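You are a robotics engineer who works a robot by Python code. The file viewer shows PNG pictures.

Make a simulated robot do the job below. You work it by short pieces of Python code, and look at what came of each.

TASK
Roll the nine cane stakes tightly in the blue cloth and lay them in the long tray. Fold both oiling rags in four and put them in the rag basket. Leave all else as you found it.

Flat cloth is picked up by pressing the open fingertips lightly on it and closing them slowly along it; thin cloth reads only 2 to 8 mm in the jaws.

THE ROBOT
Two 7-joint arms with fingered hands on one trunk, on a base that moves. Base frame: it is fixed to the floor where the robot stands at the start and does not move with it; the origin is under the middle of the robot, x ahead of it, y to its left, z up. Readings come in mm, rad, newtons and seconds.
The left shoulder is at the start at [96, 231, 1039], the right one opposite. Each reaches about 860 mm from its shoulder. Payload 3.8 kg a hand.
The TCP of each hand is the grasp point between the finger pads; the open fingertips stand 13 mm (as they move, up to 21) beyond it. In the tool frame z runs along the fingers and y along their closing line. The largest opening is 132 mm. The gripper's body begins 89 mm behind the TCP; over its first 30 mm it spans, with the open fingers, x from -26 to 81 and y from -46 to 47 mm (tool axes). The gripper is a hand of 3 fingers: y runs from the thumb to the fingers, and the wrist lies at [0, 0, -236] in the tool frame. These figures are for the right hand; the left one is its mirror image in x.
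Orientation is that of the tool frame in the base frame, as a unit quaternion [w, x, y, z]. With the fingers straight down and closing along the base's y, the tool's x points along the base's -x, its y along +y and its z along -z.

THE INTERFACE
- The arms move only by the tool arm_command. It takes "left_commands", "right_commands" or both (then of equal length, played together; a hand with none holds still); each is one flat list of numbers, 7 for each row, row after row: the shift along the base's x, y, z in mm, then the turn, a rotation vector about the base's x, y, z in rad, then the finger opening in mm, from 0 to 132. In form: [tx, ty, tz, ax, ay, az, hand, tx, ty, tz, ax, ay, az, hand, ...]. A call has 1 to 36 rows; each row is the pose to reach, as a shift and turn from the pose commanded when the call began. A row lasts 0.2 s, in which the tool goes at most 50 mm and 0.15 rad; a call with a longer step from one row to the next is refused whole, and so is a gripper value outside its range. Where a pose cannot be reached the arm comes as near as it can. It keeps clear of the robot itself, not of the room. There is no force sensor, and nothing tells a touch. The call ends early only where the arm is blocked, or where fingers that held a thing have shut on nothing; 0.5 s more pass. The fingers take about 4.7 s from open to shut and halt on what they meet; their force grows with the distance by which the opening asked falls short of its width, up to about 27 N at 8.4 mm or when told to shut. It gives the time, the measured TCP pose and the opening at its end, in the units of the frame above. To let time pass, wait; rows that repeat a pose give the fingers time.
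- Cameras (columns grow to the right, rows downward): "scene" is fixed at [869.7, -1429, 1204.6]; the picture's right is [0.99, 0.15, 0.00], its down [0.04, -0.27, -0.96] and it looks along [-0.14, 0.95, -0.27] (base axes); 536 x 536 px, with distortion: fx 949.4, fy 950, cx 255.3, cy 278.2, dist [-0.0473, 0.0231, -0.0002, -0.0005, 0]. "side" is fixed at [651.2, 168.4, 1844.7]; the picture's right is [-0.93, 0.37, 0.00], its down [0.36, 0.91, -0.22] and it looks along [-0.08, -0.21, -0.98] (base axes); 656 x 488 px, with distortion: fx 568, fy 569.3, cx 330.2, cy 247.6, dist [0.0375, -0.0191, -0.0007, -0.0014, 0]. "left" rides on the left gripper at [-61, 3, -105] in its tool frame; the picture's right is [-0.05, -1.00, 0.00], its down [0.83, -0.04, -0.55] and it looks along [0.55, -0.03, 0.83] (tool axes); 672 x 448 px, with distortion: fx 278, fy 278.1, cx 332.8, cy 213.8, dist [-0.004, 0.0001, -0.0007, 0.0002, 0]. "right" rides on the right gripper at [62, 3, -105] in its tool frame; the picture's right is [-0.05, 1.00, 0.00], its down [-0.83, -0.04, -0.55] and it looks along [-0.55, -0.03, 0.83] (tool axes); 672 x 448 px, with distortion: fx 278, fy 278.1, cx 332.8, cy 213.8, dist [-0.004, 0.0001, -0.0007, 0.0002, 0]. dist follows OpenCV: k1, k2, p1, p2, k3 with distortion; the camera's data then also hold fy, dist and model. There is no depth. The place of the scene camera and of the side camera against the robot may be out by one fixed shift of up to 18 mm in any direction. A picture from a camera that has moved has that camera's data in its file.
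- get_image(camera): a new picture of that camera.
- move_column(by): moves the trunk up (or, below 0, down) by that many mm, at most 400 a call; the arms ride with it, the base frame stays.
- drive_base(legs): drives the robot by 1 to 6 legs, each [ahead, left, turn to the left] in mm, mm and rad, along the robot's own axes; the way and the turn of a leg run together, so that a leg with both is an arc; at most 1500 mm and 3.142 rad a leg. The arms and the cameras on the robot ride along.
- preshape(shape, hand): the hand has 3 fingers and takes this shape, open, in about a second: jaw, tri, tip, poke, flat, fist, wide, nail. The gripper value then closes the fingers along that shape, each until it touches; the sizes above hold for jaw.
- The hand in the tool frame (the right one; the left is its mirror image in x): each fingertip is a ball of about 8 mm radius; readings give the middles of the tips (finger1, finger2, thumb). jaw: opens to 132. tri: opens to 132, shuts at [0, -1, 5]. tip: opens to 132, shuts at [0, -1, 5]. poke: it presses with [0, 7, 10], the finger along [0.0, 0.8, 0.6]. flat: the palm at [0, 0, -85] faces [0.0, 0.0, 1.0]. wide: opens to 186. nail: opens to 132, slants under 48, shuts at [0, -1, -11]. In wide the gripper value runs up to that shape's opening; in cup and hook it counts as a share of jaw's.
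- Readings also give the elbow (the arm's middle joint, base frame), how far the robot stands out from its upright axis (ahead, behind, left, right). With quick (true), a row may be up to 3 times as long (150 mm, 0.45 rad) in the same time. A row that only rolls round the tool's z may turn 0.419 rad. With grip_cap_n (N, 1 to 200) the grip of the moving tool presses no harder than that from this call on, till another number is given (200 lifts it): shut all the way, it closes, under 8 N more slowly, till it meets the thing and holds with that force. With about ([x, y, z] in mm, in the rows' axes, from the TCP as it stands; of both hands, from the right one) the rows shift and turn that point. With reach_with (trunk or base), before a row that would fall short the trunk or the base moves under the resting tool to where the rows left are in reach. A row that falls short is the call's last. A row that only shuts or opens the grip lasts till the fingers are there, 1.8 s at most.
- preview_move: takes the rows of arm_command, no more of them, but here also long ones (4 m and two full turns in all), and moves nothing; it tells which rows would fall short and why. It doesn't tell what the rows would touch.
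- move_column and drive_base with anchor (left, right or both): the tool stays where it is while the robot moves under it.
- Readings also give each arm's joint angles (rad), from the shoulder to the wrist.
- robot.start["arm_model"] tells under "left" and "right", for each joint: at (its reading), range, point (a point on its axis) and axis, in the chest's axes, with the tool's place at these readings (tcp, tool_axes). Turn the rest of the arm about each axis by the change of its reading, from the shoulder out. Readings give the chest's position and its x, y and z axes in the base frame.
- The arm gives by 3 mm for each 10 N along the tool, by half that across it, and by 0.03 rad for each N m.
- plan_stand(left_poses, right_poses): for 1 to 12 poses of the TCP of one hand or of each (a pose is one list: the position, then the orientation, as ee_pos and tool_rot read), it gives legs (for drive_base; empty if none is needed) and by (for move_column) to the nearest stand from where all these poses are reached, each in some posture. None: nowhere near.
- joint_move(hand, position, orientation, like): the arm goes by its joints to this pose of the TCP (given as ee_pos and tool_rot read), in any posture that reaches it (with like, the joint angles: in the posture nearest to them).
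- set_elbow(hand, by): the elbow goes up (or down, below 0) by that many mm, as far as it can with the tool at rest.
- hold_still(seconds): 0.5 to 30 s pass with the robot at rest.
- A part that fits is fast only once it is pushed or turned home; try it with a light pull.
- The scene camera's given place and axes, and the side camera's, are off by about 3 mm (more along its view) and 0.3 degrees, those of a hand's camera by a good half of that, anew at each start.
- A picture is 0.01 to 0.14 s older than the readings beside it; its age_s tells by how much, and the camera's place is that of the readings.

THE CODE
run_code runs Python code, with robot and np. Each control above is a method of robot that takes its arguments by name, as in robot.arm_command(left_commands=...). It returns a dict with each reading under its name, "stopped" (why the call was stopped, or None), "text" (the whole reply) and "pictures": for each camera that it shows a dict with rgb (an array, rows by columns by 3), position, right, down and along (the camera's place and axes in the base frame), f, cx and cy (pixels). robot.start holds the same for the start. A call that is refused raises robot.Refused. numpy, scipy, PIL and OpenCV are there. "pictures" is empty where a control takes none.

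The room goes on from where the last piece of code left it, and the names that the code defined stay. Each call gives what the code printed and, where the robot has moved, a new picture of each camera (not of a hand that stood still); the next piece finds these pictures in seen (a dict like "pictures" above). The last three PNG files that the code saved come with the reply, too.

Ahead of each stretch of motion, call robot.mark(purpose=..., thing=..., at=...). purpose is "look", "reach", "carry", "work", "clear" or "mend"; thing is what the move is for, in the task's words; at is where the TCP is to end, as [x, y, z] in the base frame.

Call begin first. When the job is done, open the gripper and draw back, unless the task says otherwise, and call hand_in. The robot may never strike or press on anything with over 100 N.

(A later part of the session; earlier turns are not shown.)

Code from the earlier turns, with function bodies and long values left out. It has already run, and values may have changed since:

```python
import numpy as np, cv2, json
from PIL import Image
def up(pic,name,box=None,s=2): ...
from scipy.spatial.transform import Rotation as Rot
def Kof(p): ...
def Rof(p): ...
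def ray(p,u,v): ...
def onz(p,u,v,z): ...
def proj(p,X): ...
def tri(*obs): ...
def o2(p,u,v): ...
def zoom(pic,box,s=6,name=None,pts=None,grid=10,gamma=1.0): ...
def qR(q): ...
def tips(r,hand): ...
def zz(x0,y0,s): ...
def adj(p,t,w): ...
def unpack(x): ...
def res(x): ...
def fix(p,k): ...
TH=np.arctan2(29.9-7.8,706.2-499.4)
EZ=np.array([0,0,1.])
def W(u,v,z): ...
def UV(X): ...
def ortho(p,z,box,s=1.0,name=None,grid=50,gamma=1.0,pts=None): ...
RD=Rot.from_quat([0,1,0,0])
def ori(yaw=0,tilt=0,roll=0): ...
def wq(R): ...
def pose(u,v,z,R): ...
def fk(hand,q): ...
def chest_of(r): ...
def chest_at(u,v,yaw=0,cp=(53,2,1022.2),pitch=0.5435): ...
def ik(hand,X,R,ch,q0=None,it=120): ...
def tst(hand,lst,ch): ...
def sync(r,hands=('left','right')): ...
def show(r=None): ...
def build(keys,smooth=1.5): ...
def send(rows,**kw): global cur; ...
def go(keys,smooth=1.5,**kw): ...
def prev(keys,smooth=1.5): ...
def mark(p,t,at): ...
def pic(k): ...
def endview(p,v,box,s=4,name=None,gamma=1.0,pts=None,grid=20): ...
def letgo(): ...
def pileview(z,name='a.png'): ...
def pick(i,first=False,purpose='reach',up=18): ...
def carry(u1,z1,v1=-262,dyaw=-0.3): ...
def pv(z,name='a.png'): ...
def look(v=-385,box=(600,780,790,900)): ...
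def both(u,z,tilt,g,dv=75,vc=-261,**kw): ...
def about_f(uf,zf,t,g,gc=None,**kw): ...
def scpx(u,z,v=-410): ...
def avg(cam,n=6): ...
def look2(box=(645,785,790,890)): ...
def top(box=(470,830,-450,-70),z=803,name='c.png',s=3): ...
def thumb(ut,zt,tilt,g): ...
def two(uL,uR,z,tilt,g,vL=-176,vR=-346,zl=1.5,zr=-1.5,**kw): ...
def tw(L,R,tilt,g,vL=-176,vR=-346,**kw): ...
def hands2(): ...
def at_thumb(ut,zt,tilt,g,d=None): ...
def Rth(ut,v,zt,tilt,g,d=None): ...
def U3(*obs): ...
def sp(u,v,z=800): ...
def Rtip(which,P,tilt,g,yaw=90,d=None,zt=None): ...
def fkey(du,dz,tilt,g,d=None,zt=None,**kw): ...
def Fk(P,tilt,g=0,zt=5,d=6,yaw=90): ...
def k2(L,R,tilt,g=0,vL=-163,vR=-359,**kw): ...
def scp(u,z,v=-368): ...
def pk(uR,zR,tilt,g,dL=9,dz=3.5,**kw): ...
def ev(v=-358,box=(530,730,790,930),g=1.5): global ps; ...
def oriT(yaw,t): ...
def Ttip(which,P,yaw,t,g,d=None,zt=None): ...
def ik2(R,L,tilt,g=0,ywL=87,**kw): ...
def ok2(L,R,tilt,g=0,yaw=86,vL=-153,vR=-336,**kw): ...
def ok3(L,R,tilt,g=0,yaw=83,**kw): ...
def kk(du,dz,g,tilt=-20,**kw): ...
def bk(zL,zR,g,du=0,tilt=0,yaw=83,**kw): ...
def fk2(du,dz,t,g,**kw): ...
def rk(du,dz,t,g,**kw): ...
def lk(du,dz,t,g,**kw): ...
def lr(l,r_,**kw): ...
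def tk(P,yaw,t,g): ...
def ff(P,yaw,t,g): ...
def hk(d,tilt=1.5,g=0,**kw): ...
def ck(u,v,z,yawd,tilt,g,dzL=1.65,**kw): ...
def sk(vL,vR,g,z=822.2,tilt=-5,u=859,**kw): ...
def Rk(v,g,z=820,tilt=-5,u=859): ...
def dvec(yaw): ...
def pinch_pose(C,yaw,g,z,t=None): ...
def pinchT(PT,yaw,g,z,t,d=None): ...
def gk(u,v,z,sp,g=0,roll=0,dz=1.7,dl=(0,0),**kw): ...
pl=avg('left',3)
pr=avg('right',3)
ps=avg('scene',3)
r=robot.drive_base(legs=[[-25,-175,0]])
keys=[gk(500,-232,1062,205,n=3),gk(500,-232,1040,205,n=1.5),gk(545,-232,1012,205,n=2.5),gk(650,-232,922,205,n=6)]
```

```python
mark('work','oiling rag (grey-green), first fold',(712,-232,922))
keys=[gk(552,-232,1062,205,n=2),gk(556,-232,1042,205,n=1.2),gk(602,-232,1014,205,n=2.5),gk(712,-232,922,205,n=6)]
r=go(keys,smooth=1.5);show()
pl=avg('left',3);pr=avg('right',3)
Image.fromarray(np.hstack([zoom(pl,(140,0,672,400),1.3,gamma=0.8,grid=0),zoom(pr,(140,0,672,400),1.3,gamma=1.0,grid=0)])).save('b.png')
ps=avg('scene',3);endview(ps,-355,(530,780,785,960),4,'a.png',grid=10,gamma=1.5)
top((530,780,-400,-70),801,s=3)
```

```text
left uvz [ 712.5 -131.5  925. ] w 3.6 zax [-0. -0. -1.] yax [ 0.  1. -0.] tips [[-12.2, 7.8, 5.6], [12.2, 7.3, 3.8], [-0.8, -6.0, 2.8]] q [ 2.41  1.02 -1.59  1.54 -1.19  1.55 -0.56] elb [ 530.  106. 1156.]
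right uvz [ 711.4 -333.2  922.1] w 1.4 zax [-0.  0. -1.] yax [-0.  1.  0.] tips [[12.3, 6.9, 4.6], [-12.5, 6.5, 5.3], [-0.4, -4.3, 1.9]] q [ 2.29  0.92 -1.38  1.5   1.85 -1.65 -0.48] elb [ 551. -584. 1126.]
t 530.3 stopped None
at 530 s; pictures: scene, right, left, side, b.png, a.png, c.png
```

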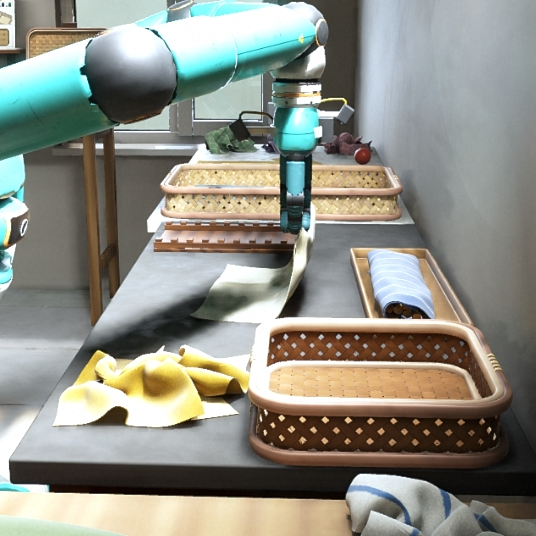

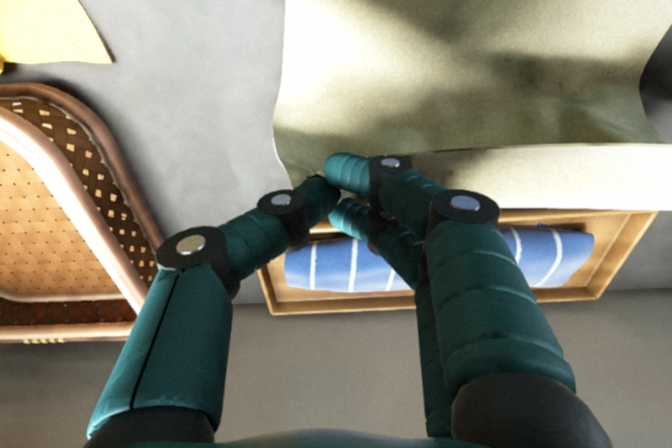

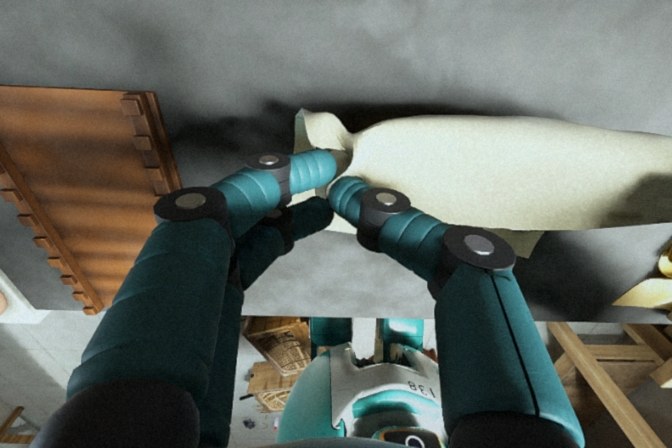

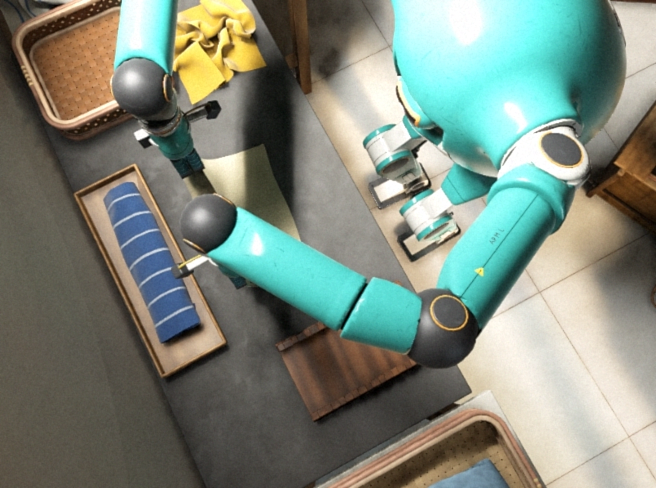

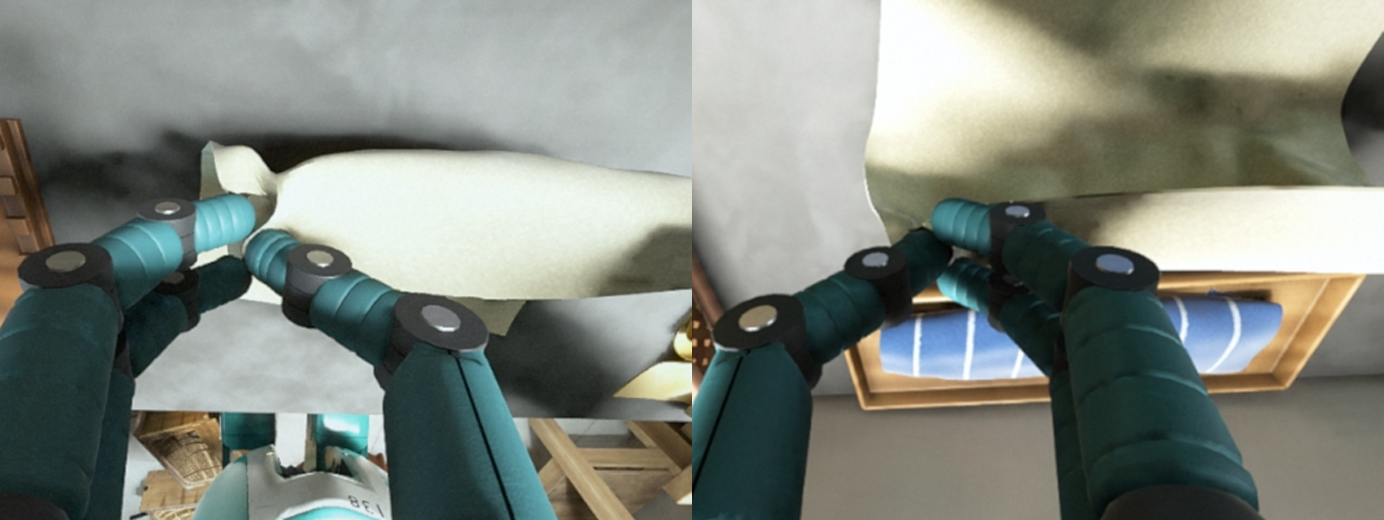

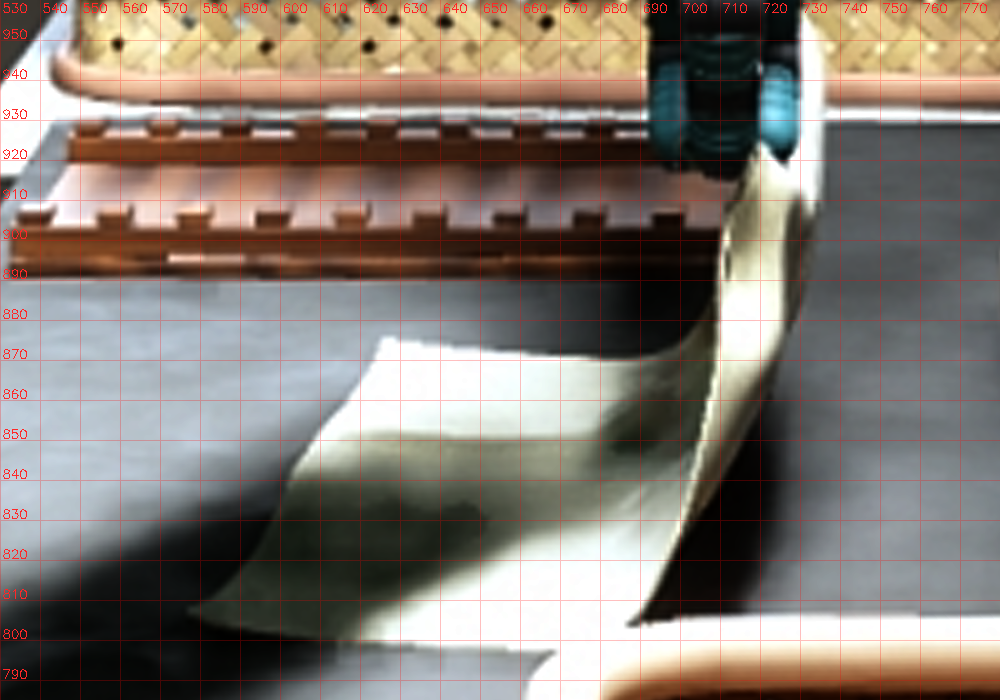

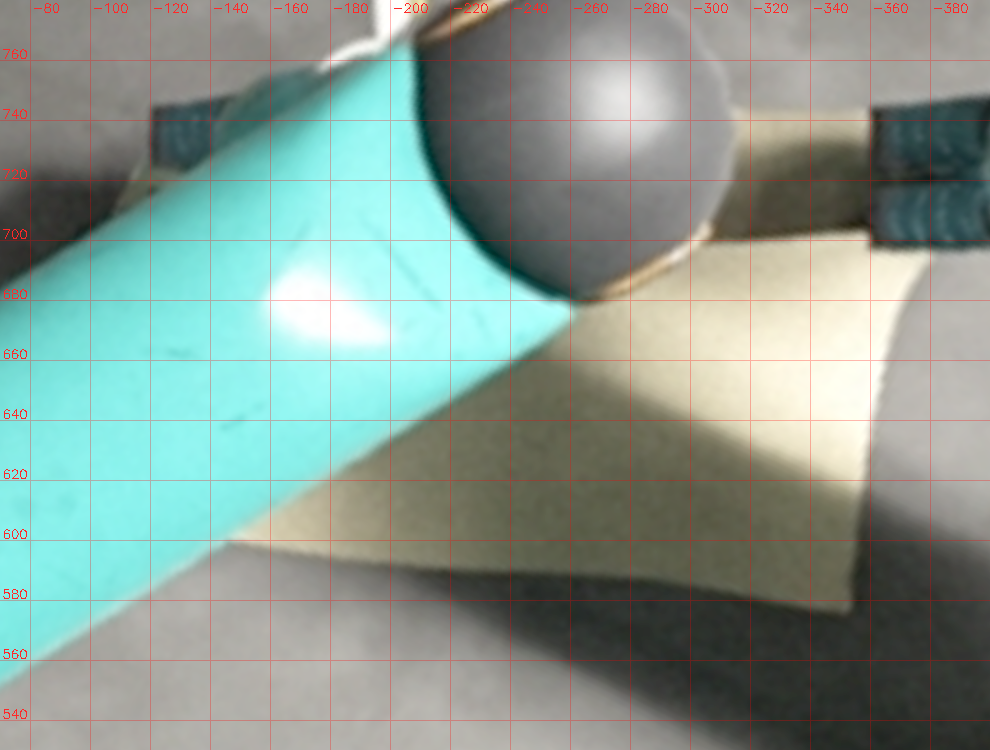

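```python
cl=UV(onz(*scp(625,875.5,-355),801));cr=UV(onz(*scp(577,807.5,-355),801));print(cl.round(1),cr.round(1))
cl2=UV(onz(pl,515,260,801));print('left cam, right corner',cl2.round(1))
def fk3(L,R,yaw,g=0,**kw): return dict(L=(L,oriT(yaw,0),g),R=(R,oriT(yaw,0),g),**kw)
mark('work','oiling rag (grey-green), first fold',(603,-232,818))
r=go([fk3((691,-130,916),(676,-334,913),-2,n=2),fk3((656,-130,889),(636,-334,886),-4,n=2),fk3((629,-130,855),(608,-333.5,851),-6,n=2),fk3((615,-130,824),(594,-333,820.5),-6,n=2.5)],smooth=1.2)
show()
pl=avg('left',3);pr=avg('right',3)
Image.fromarray(np.hstack([zoom(pl,(140,0,672,400),1.3,gamma=0.8,grid=0),zoom(pr,(140,0,672,400),1.3,gamma=1.0,grid=0)])).save('b.png')
ps=avg('scene',3);endview(ps,-355,(540,760,785,900),5,'a.png',grid=10,gamma=1.5)
top((530,780,-400,-70),803,s=3)
```

```text
[604.1 -80.1 801. ] [ 574.7 -335.6  801. ]
left cam, right corner [ 569.9 -340.7  801. ]
left uvz [ 615.6 -130.8  825.5] w 3.6 zax [ 0.  0. -1.] yax [0.1  0.99 0.  ] tips [[-12.2, 7.8, 5.6], [12.2, 7.3, 3.8], [-0.8, -6.0, 2.8]] q [ 2.31  1.13 -1.66  2.03 -1.34  1.32 -0.34] elb [ 519.  144. 1131.]
right uvz [ 595.2 -331.6  822.3] w 1.4 zax [ 0.  0. -1.] yax [0.1  0.99 0.  ] tips [[12.3, 6.9, 4.6], [-12.5, 6.5, 5.3], [-0.4, -4.3, 1.9]] q [ 2.16  1.03 -1.44  2.06  1.71 -1.44  0.03] elb [ 543. -625. 1093.]
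t 532.7 stopped None
at 533 s; pictures: scene, right, left, side, b.png, a.png, c.png
```

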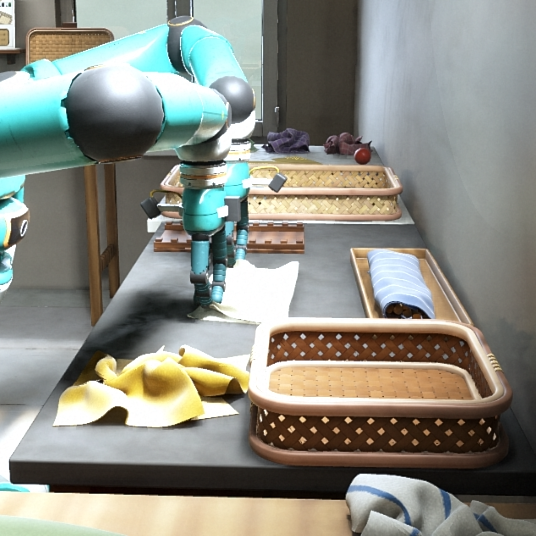

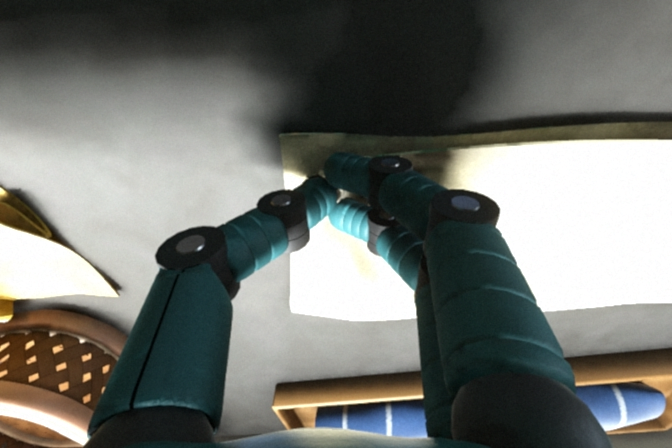

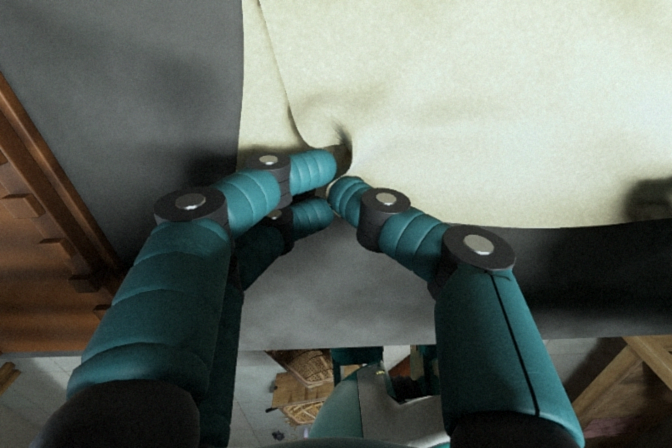

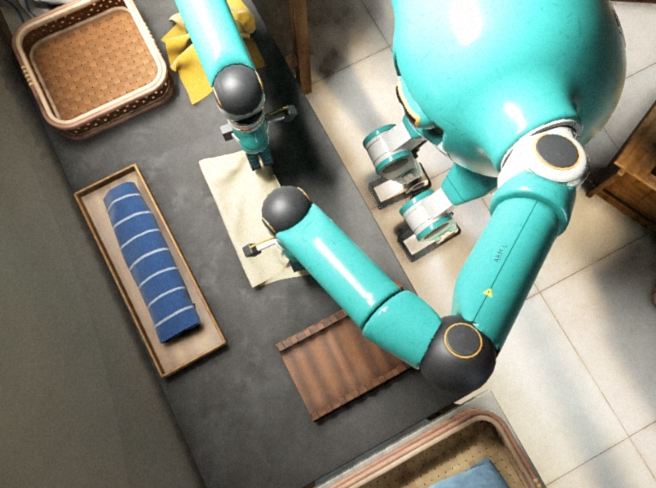

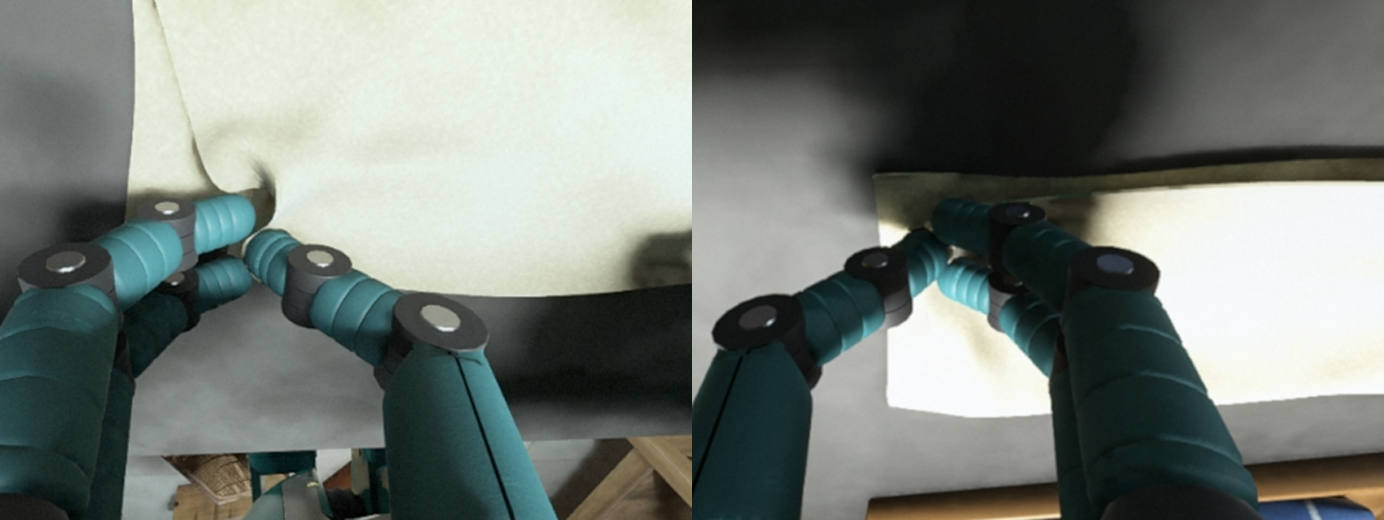

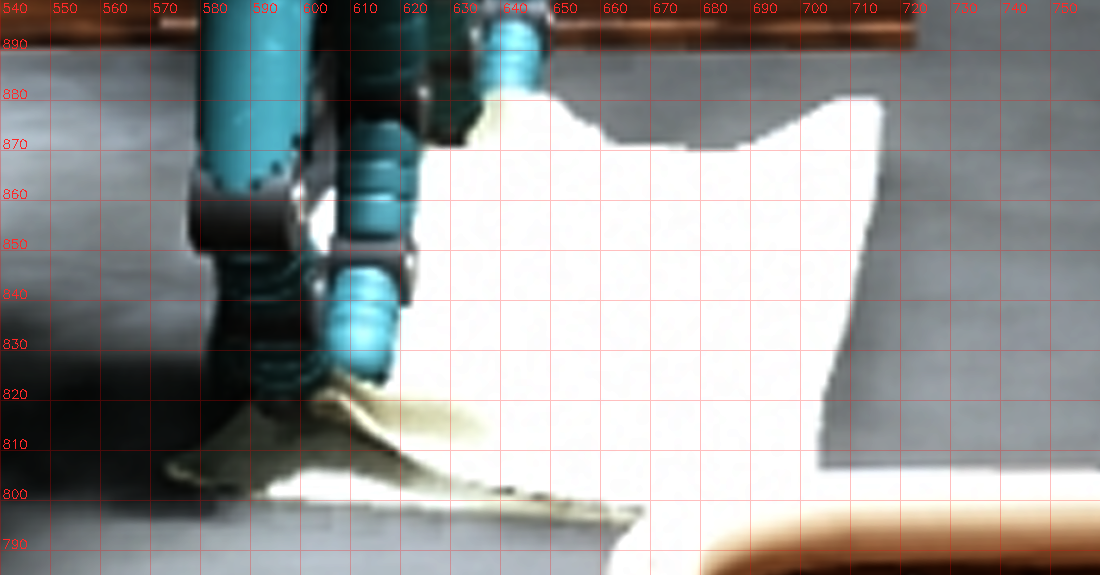

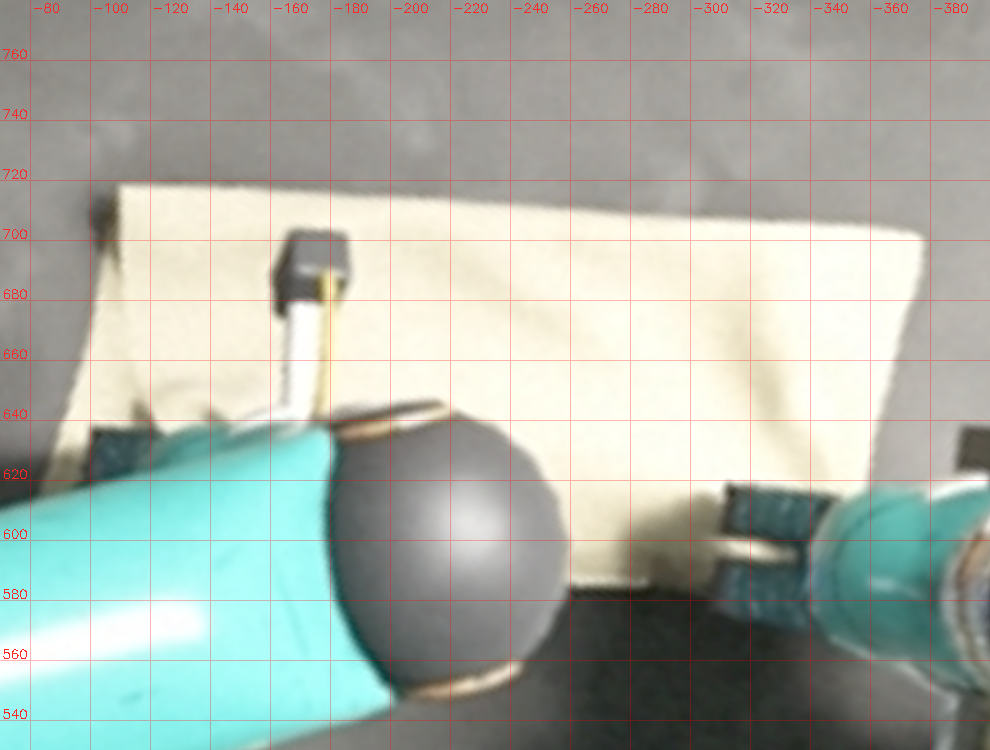

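```python
show()
```

```text
left uvz [ 615.6 -130.8  825.5] w 3.6 zax [ 0.  0. -1.] yax [0.1  0.99 0.  ] tips [[-12.2, 7.8, 5.6], [12.2, 7.3, 3.8], [-0.8, -6.0, 2.8]] q [ 2.31  1.13 -1.66  2.03 -1.34  1.32 -0.34] elb [ 519.  144. 1131.]
right uvz [ 595.2 -331.6  822.3] w 1.4 zax [ 0.  0. -1.] yax [0.1  0.99 0.  ] tips [[12.3, 6.9, 4.6], [-12.5, 6.5, 5.3], [-0.4, -4.3, 1.9]] q [ 2.16  1.03 -1.44  2.06  1.71 -1.44  0.03] elb [ 543. -625. 1093.]
t 532.7 stopped None
at 533 s; pictures: none, as the robot has not moved
```

```python
top((470,780,-450,-30),803,s=2.4)
hands2()
ev(-340,(530,750,790,900),1.3)
```

```text
at 533 s; pictures: c.png, b.png, a.png
```

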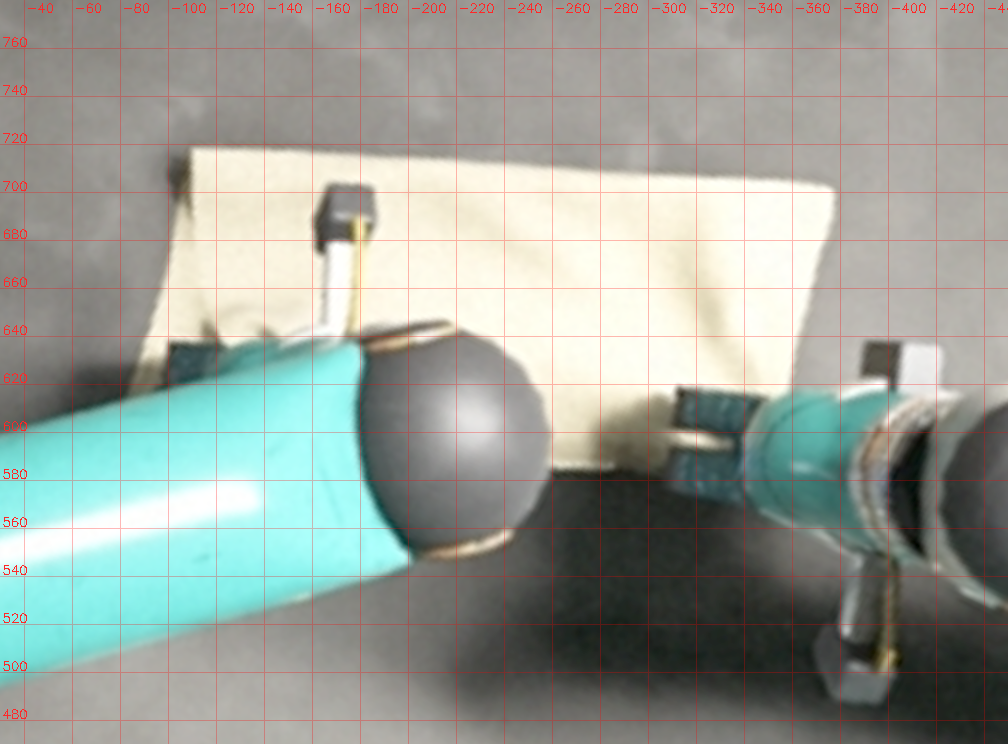

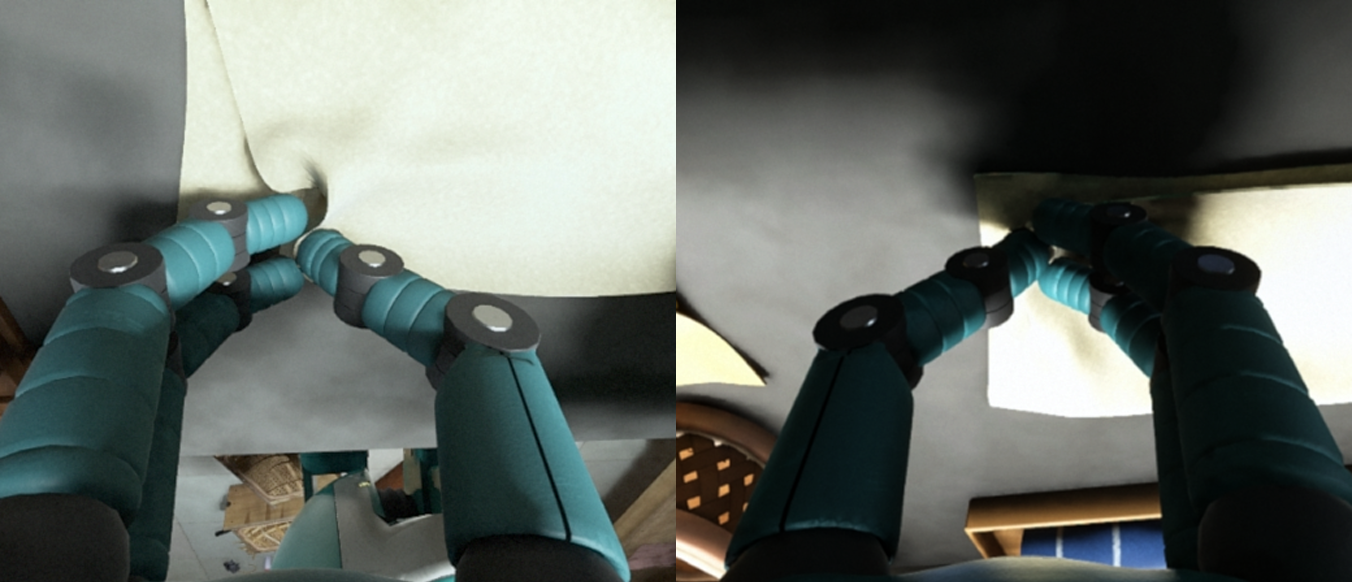

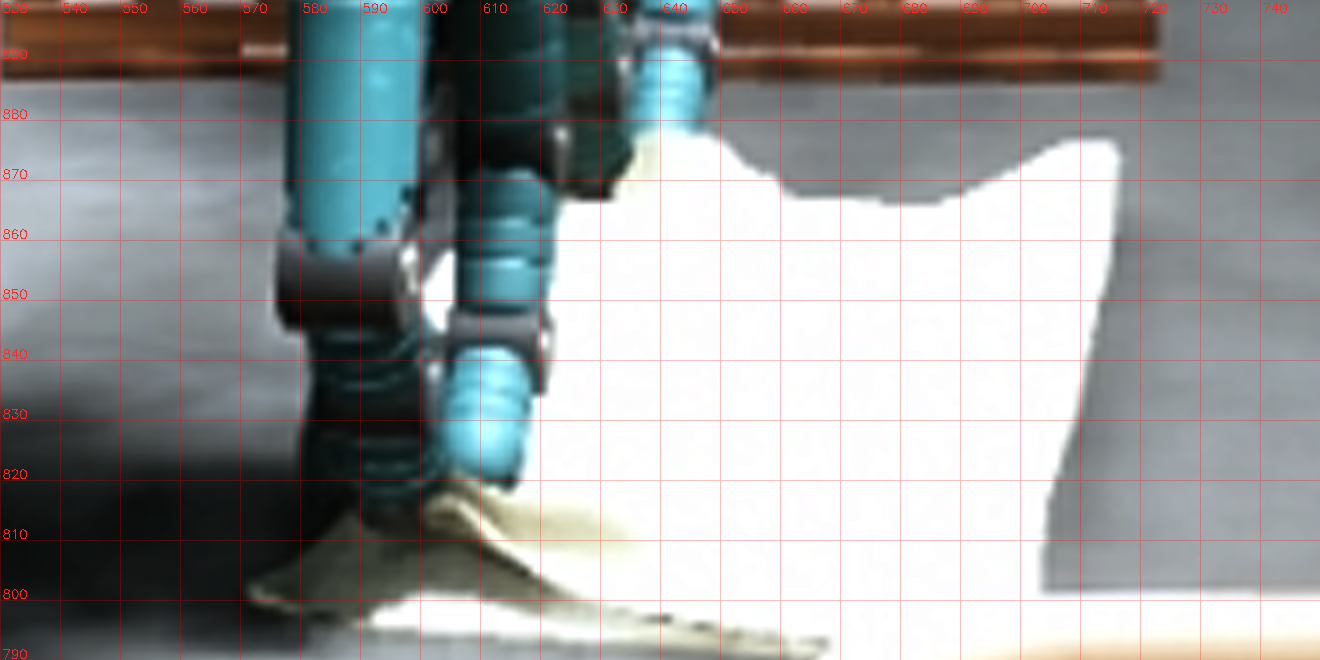

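```python
d=dvec(-6)
L0=np.array([614.5,-127,819.0]);R0=np.array([591,-328.5,815.3])
g1=24;sh=(g1+17.5-13)/2
L1=L0+d*sh;R1=R0-d*sh
mark('work','grey-green oiling rag: lay the corners down',tuple(R0))
keys=[fk3(tuple(L0),tuple(R0),-6,0,n=2),
      fk3(tuple(L1),tuple(R1),-6,g1,n=5.5)]
cur=go(keys,smooth=1.0)
show();hands2();ev(-340,(530,750,790,900),1.3)
```

```text
left uvz [ 616.2 -113.   819.7] w 23.0 zax [-0.  0. -1.] yax [0.1  0.99 0.  ] tips [[-11.9, 20.2, 5.2], [12.2, 20.3, 4.8], [0.1, -20.2, 3.8]] q [ 2.29  1.18 -1.67  2.05 -1.36  1.31 -0.37] elb [ 512.  158. 1126.]
right uvz [ 590.1 -342.9  815.5] w 24.1 zax [ 0.  0. -1.] yax [0.1  0.99 0.  ] tips [[11.9, 20.1, 5.1], [-12.1, 20.0, 5.3], [0.0, -20.9, 3.8]] q [ 2.14  1.06 -1.44  2.1   1.7  -1.43  0.03] elb [ 537. -636. 1089.]
t 534.9 stopped None
at 535 s; pictures: scene, right, left, side, b.png, a.png
```

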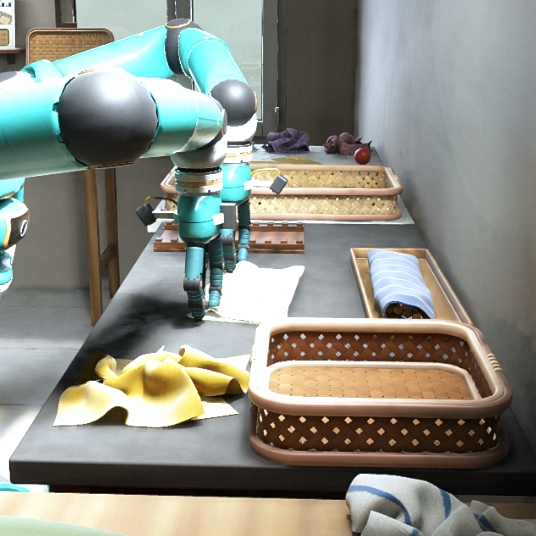

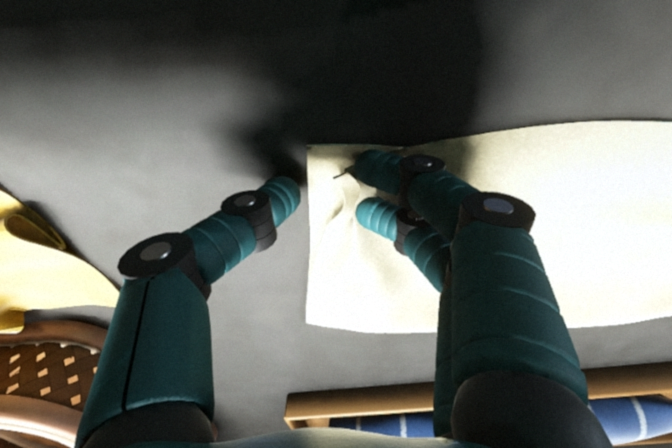

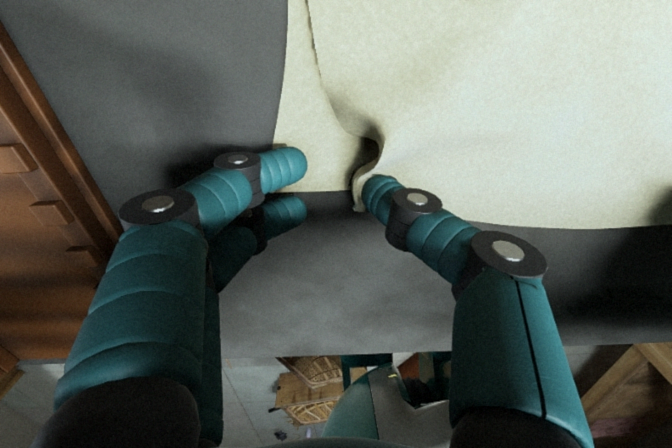

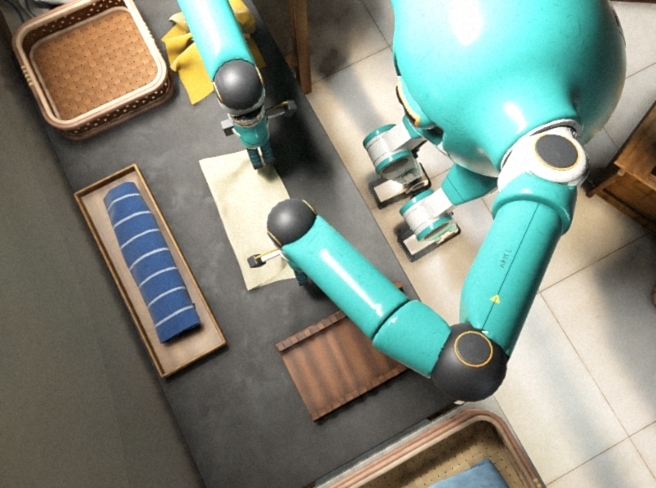

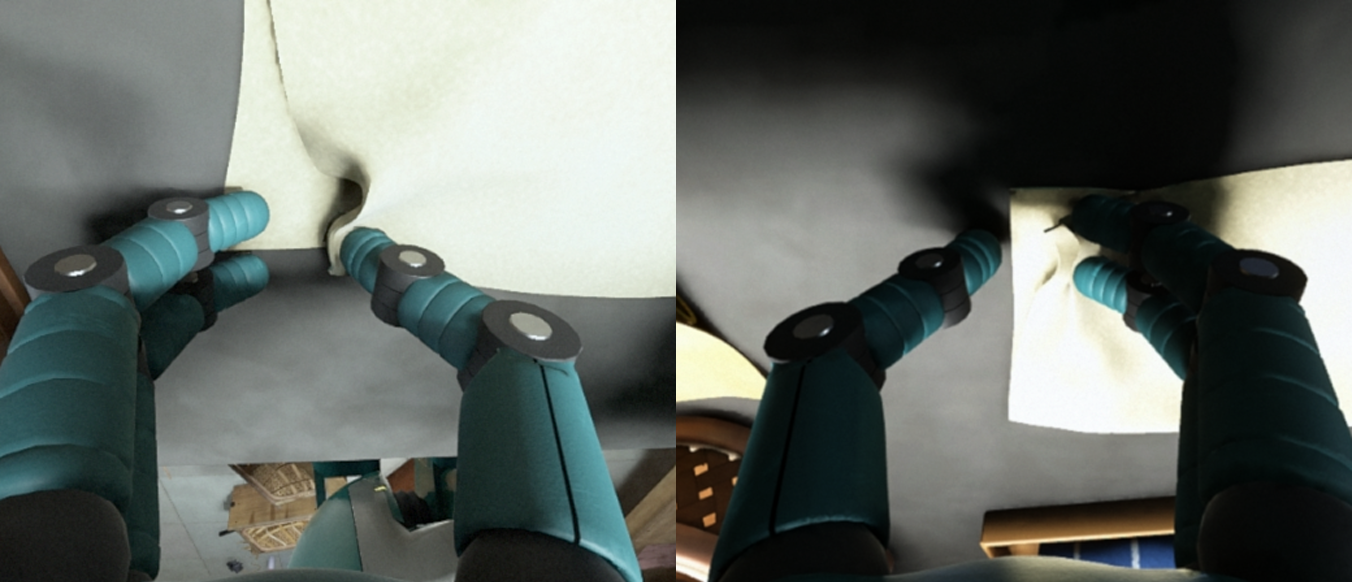

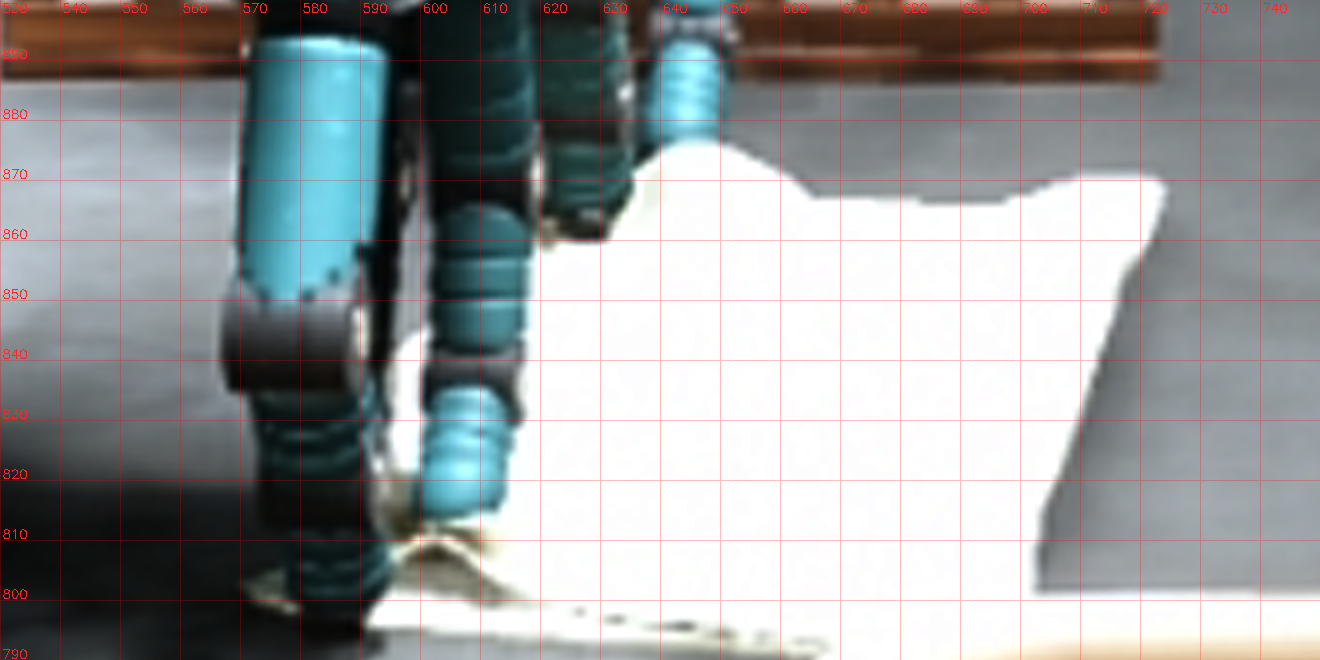

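```python
pl=avg('left',4);pr=avg('right',4)
zoom(pl,(260,60,440,250),5,'a.png',gamma=1.0)
zoom(pr,(270,110,450,260),5,'b.png',gamma=1.4)
for px in [(275,190),(350,192),(358,212),(378,140),(330,110),(310,30),(288,30),(460,222),(580,229)]:
    print(px,UV(onz(pl,*px,801.5)).round(0),UV(onz(pl,*px,812)).round(0))
for px in [(307,145),(306,323),(400,148),(480,135),(600,121),(335,177)]:
    print('R',px,UV(onz(pr,*px,799)).round(0),UV(onz(pr,*px,806)).round(0))
print([UV(x).round(1) for x in tips(cur,'left')])
```

```text
(275, 190) [612. -82. 802.] [617. -85. 812.]
(350, 192) [ 609. -120.  802.] [ 615. -120.  812.]
(358, 212) [ 597. -124.  802.] [ 604. -123.  812.]
(378, 140) [ 635. -133.  802.] [ 639. -132.  812.]
(330, 110) [ 649. -112.  802.] [ 652. -112.  812.]
(310, 30) [ 678. -106.  802.] [ 678. -107.  812.]
(288, 30) [678. -98. 802.] [ 678. -100.  812.]
(460, 222) [ 587. -179.  802.] [ 595. -174.  812.]
(580, 229) [ 579. -247.  802.] [ 588. -235.  812.]
R (307, 145) [ 571. -350.  799.] [ 569. -349.  806.]
R (306, 323) [ 702. -379.  799.] [ 692. -376.  806.]
R (400, 148) [ 579. -309.  799.] [ 576. -310.  806.]
R (480, 135) [ 579. -274.  799.] [ 576. -277.  806.]
R (600, 121) [ 580. -223.  799.] [ 577. -229.  806.]
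R (335, 177) [ 589. -340.  799.] [ 586. -340.  806.]
[array([630. , -94.1, 814.5]), array([606.1, -91.6, 814.9]), array([ 614. , -133.1,  815.9])]
at 535 s; pictures: a.png, b.png
```

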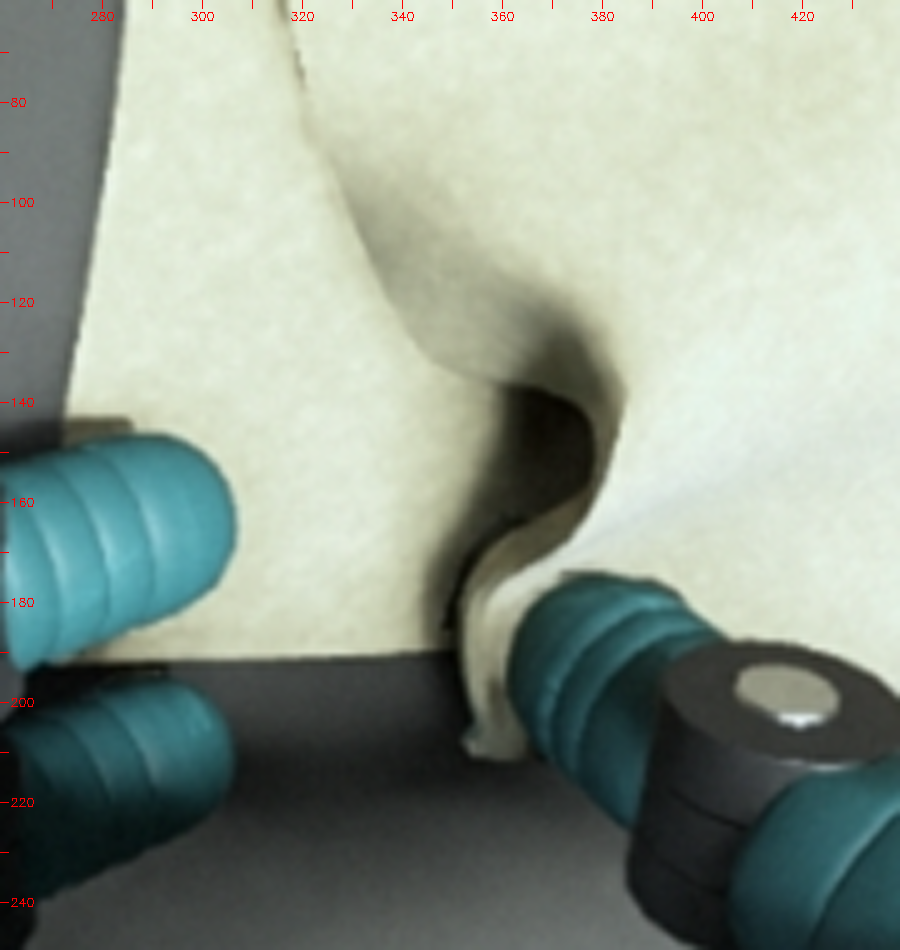

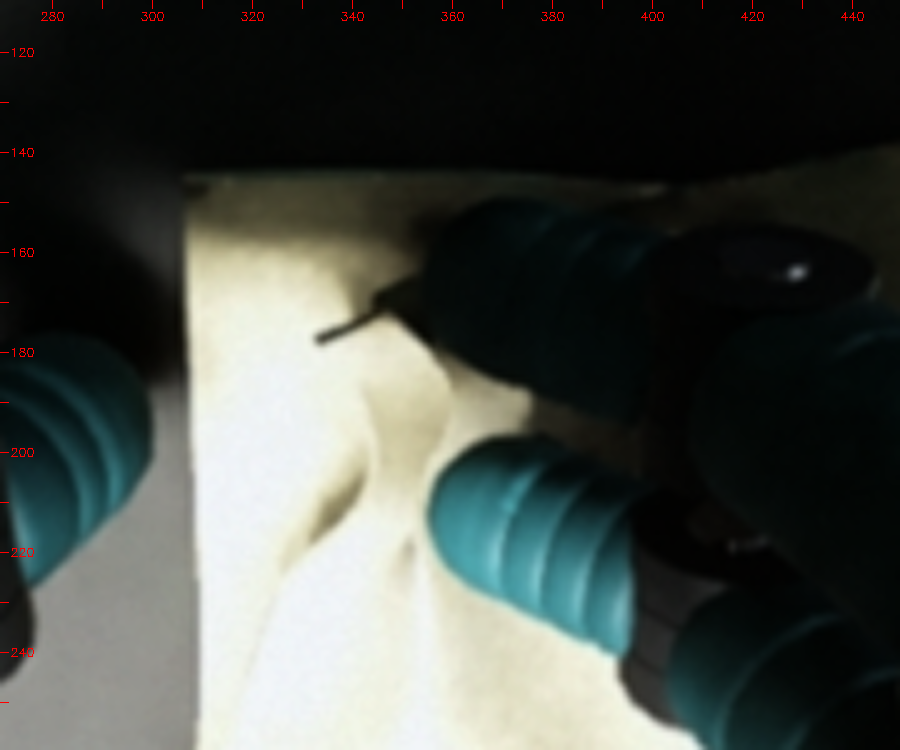

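```python
ps=avg('scene',6);endview(ps,-128,(570,700,785,860),9,'a.png',grid=10,gamma=2.5)
top((560,740,-200,-50),803,s=6)
```

```text
at 535 s; pictures: a.png, c.png
```

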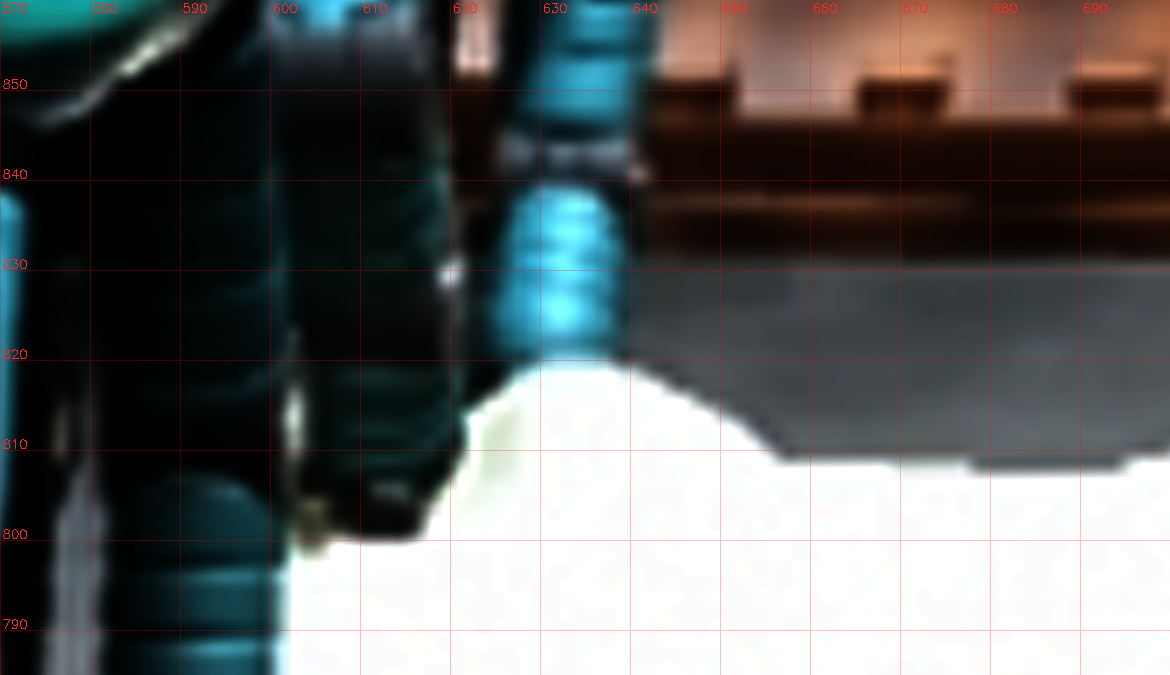

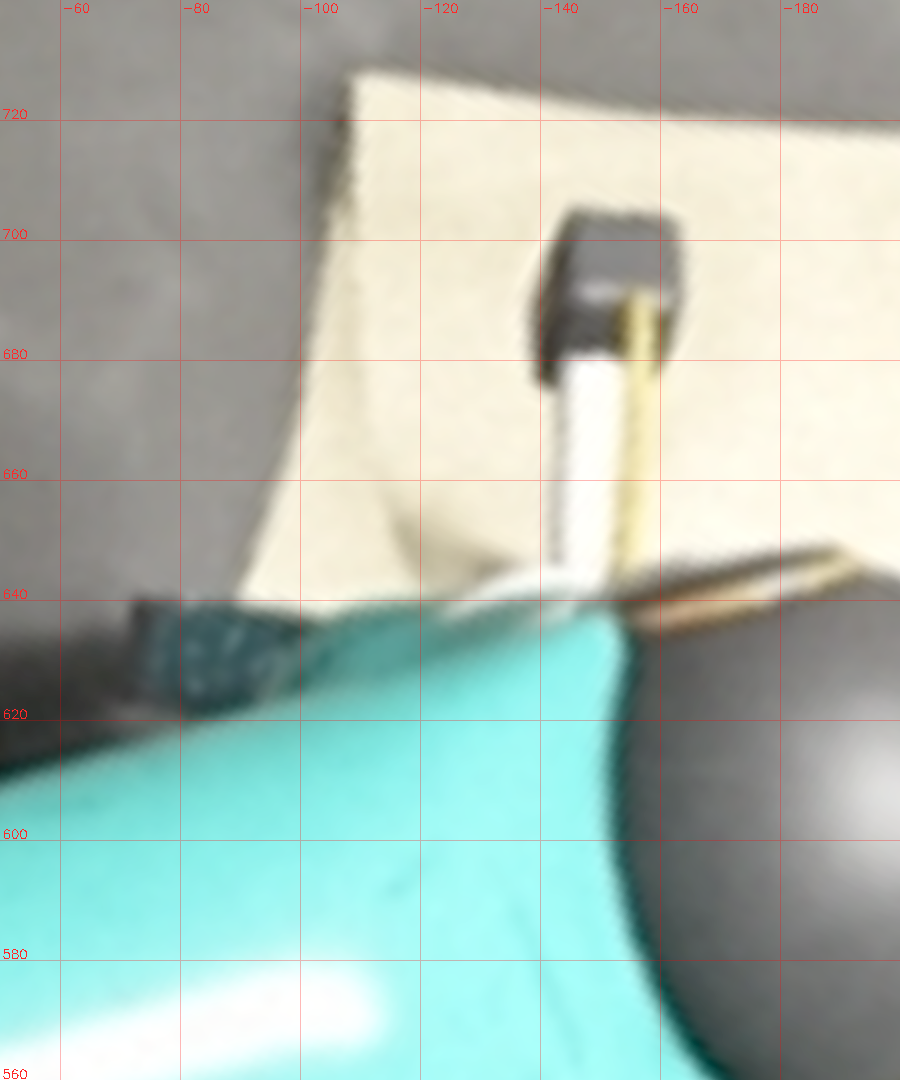

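```python
mark('clear','grey-green oiling rag',(640,-150,870))
keys=[dict(L=((618,-98,822),oriT(-6,0),24),R=((590,-344,826),oriT(-6,0),26),n=2),
      dict(L=((621,-84,830),oriT(-6,0),26),R=((590,-343,842),oriT(-6,0),30),n=1.5),
      dict(L=((630,-90,862),oriT(-7,0),36),R=((592,-330,866),oriT(-7,0),38),n=2),
      dict(L=((655,-135,880),oriT(-9,0),48),R=((598,-295,880),oriT(-9,0),48),n=2)]
cur=go(keys,smooth=1.2)
show();hands2();top((540,760,-400,-50),803,s=3)
```

```text
left uvz [ 654.6 -136.1  879.7] w 46.1 zax [ 0.  0. -1.] yax [0.15 0.99 0.  ] tips [[-11.9, 32.3, 5.4], [11.8, 31.3, 5.3], [0.0, -32.7, 4.8]] q [ 2.39  1.1  -1.62  1.84 -1.24  1.43 -0.52] elb [ 521.  129. 1149.]
right uvz [ 598.2 -294.9  880.1] w 47.2 zax [ 0. -0. -1.] yax [ 0.15  0.99 -0.  ] tips [[11.5, 31.9, 5.2], [-12.3, 32.6, 5.1], [-0.1, -33.4, 4.2]] q [ 2.28  0.94 -1.39  1.94  1.84 -1.53  0.09] elb [ 550. -590. 1122.]
t 537.1 stopped None
at 537 s; pictures: scene, right, left, side, b.png, c.png
```

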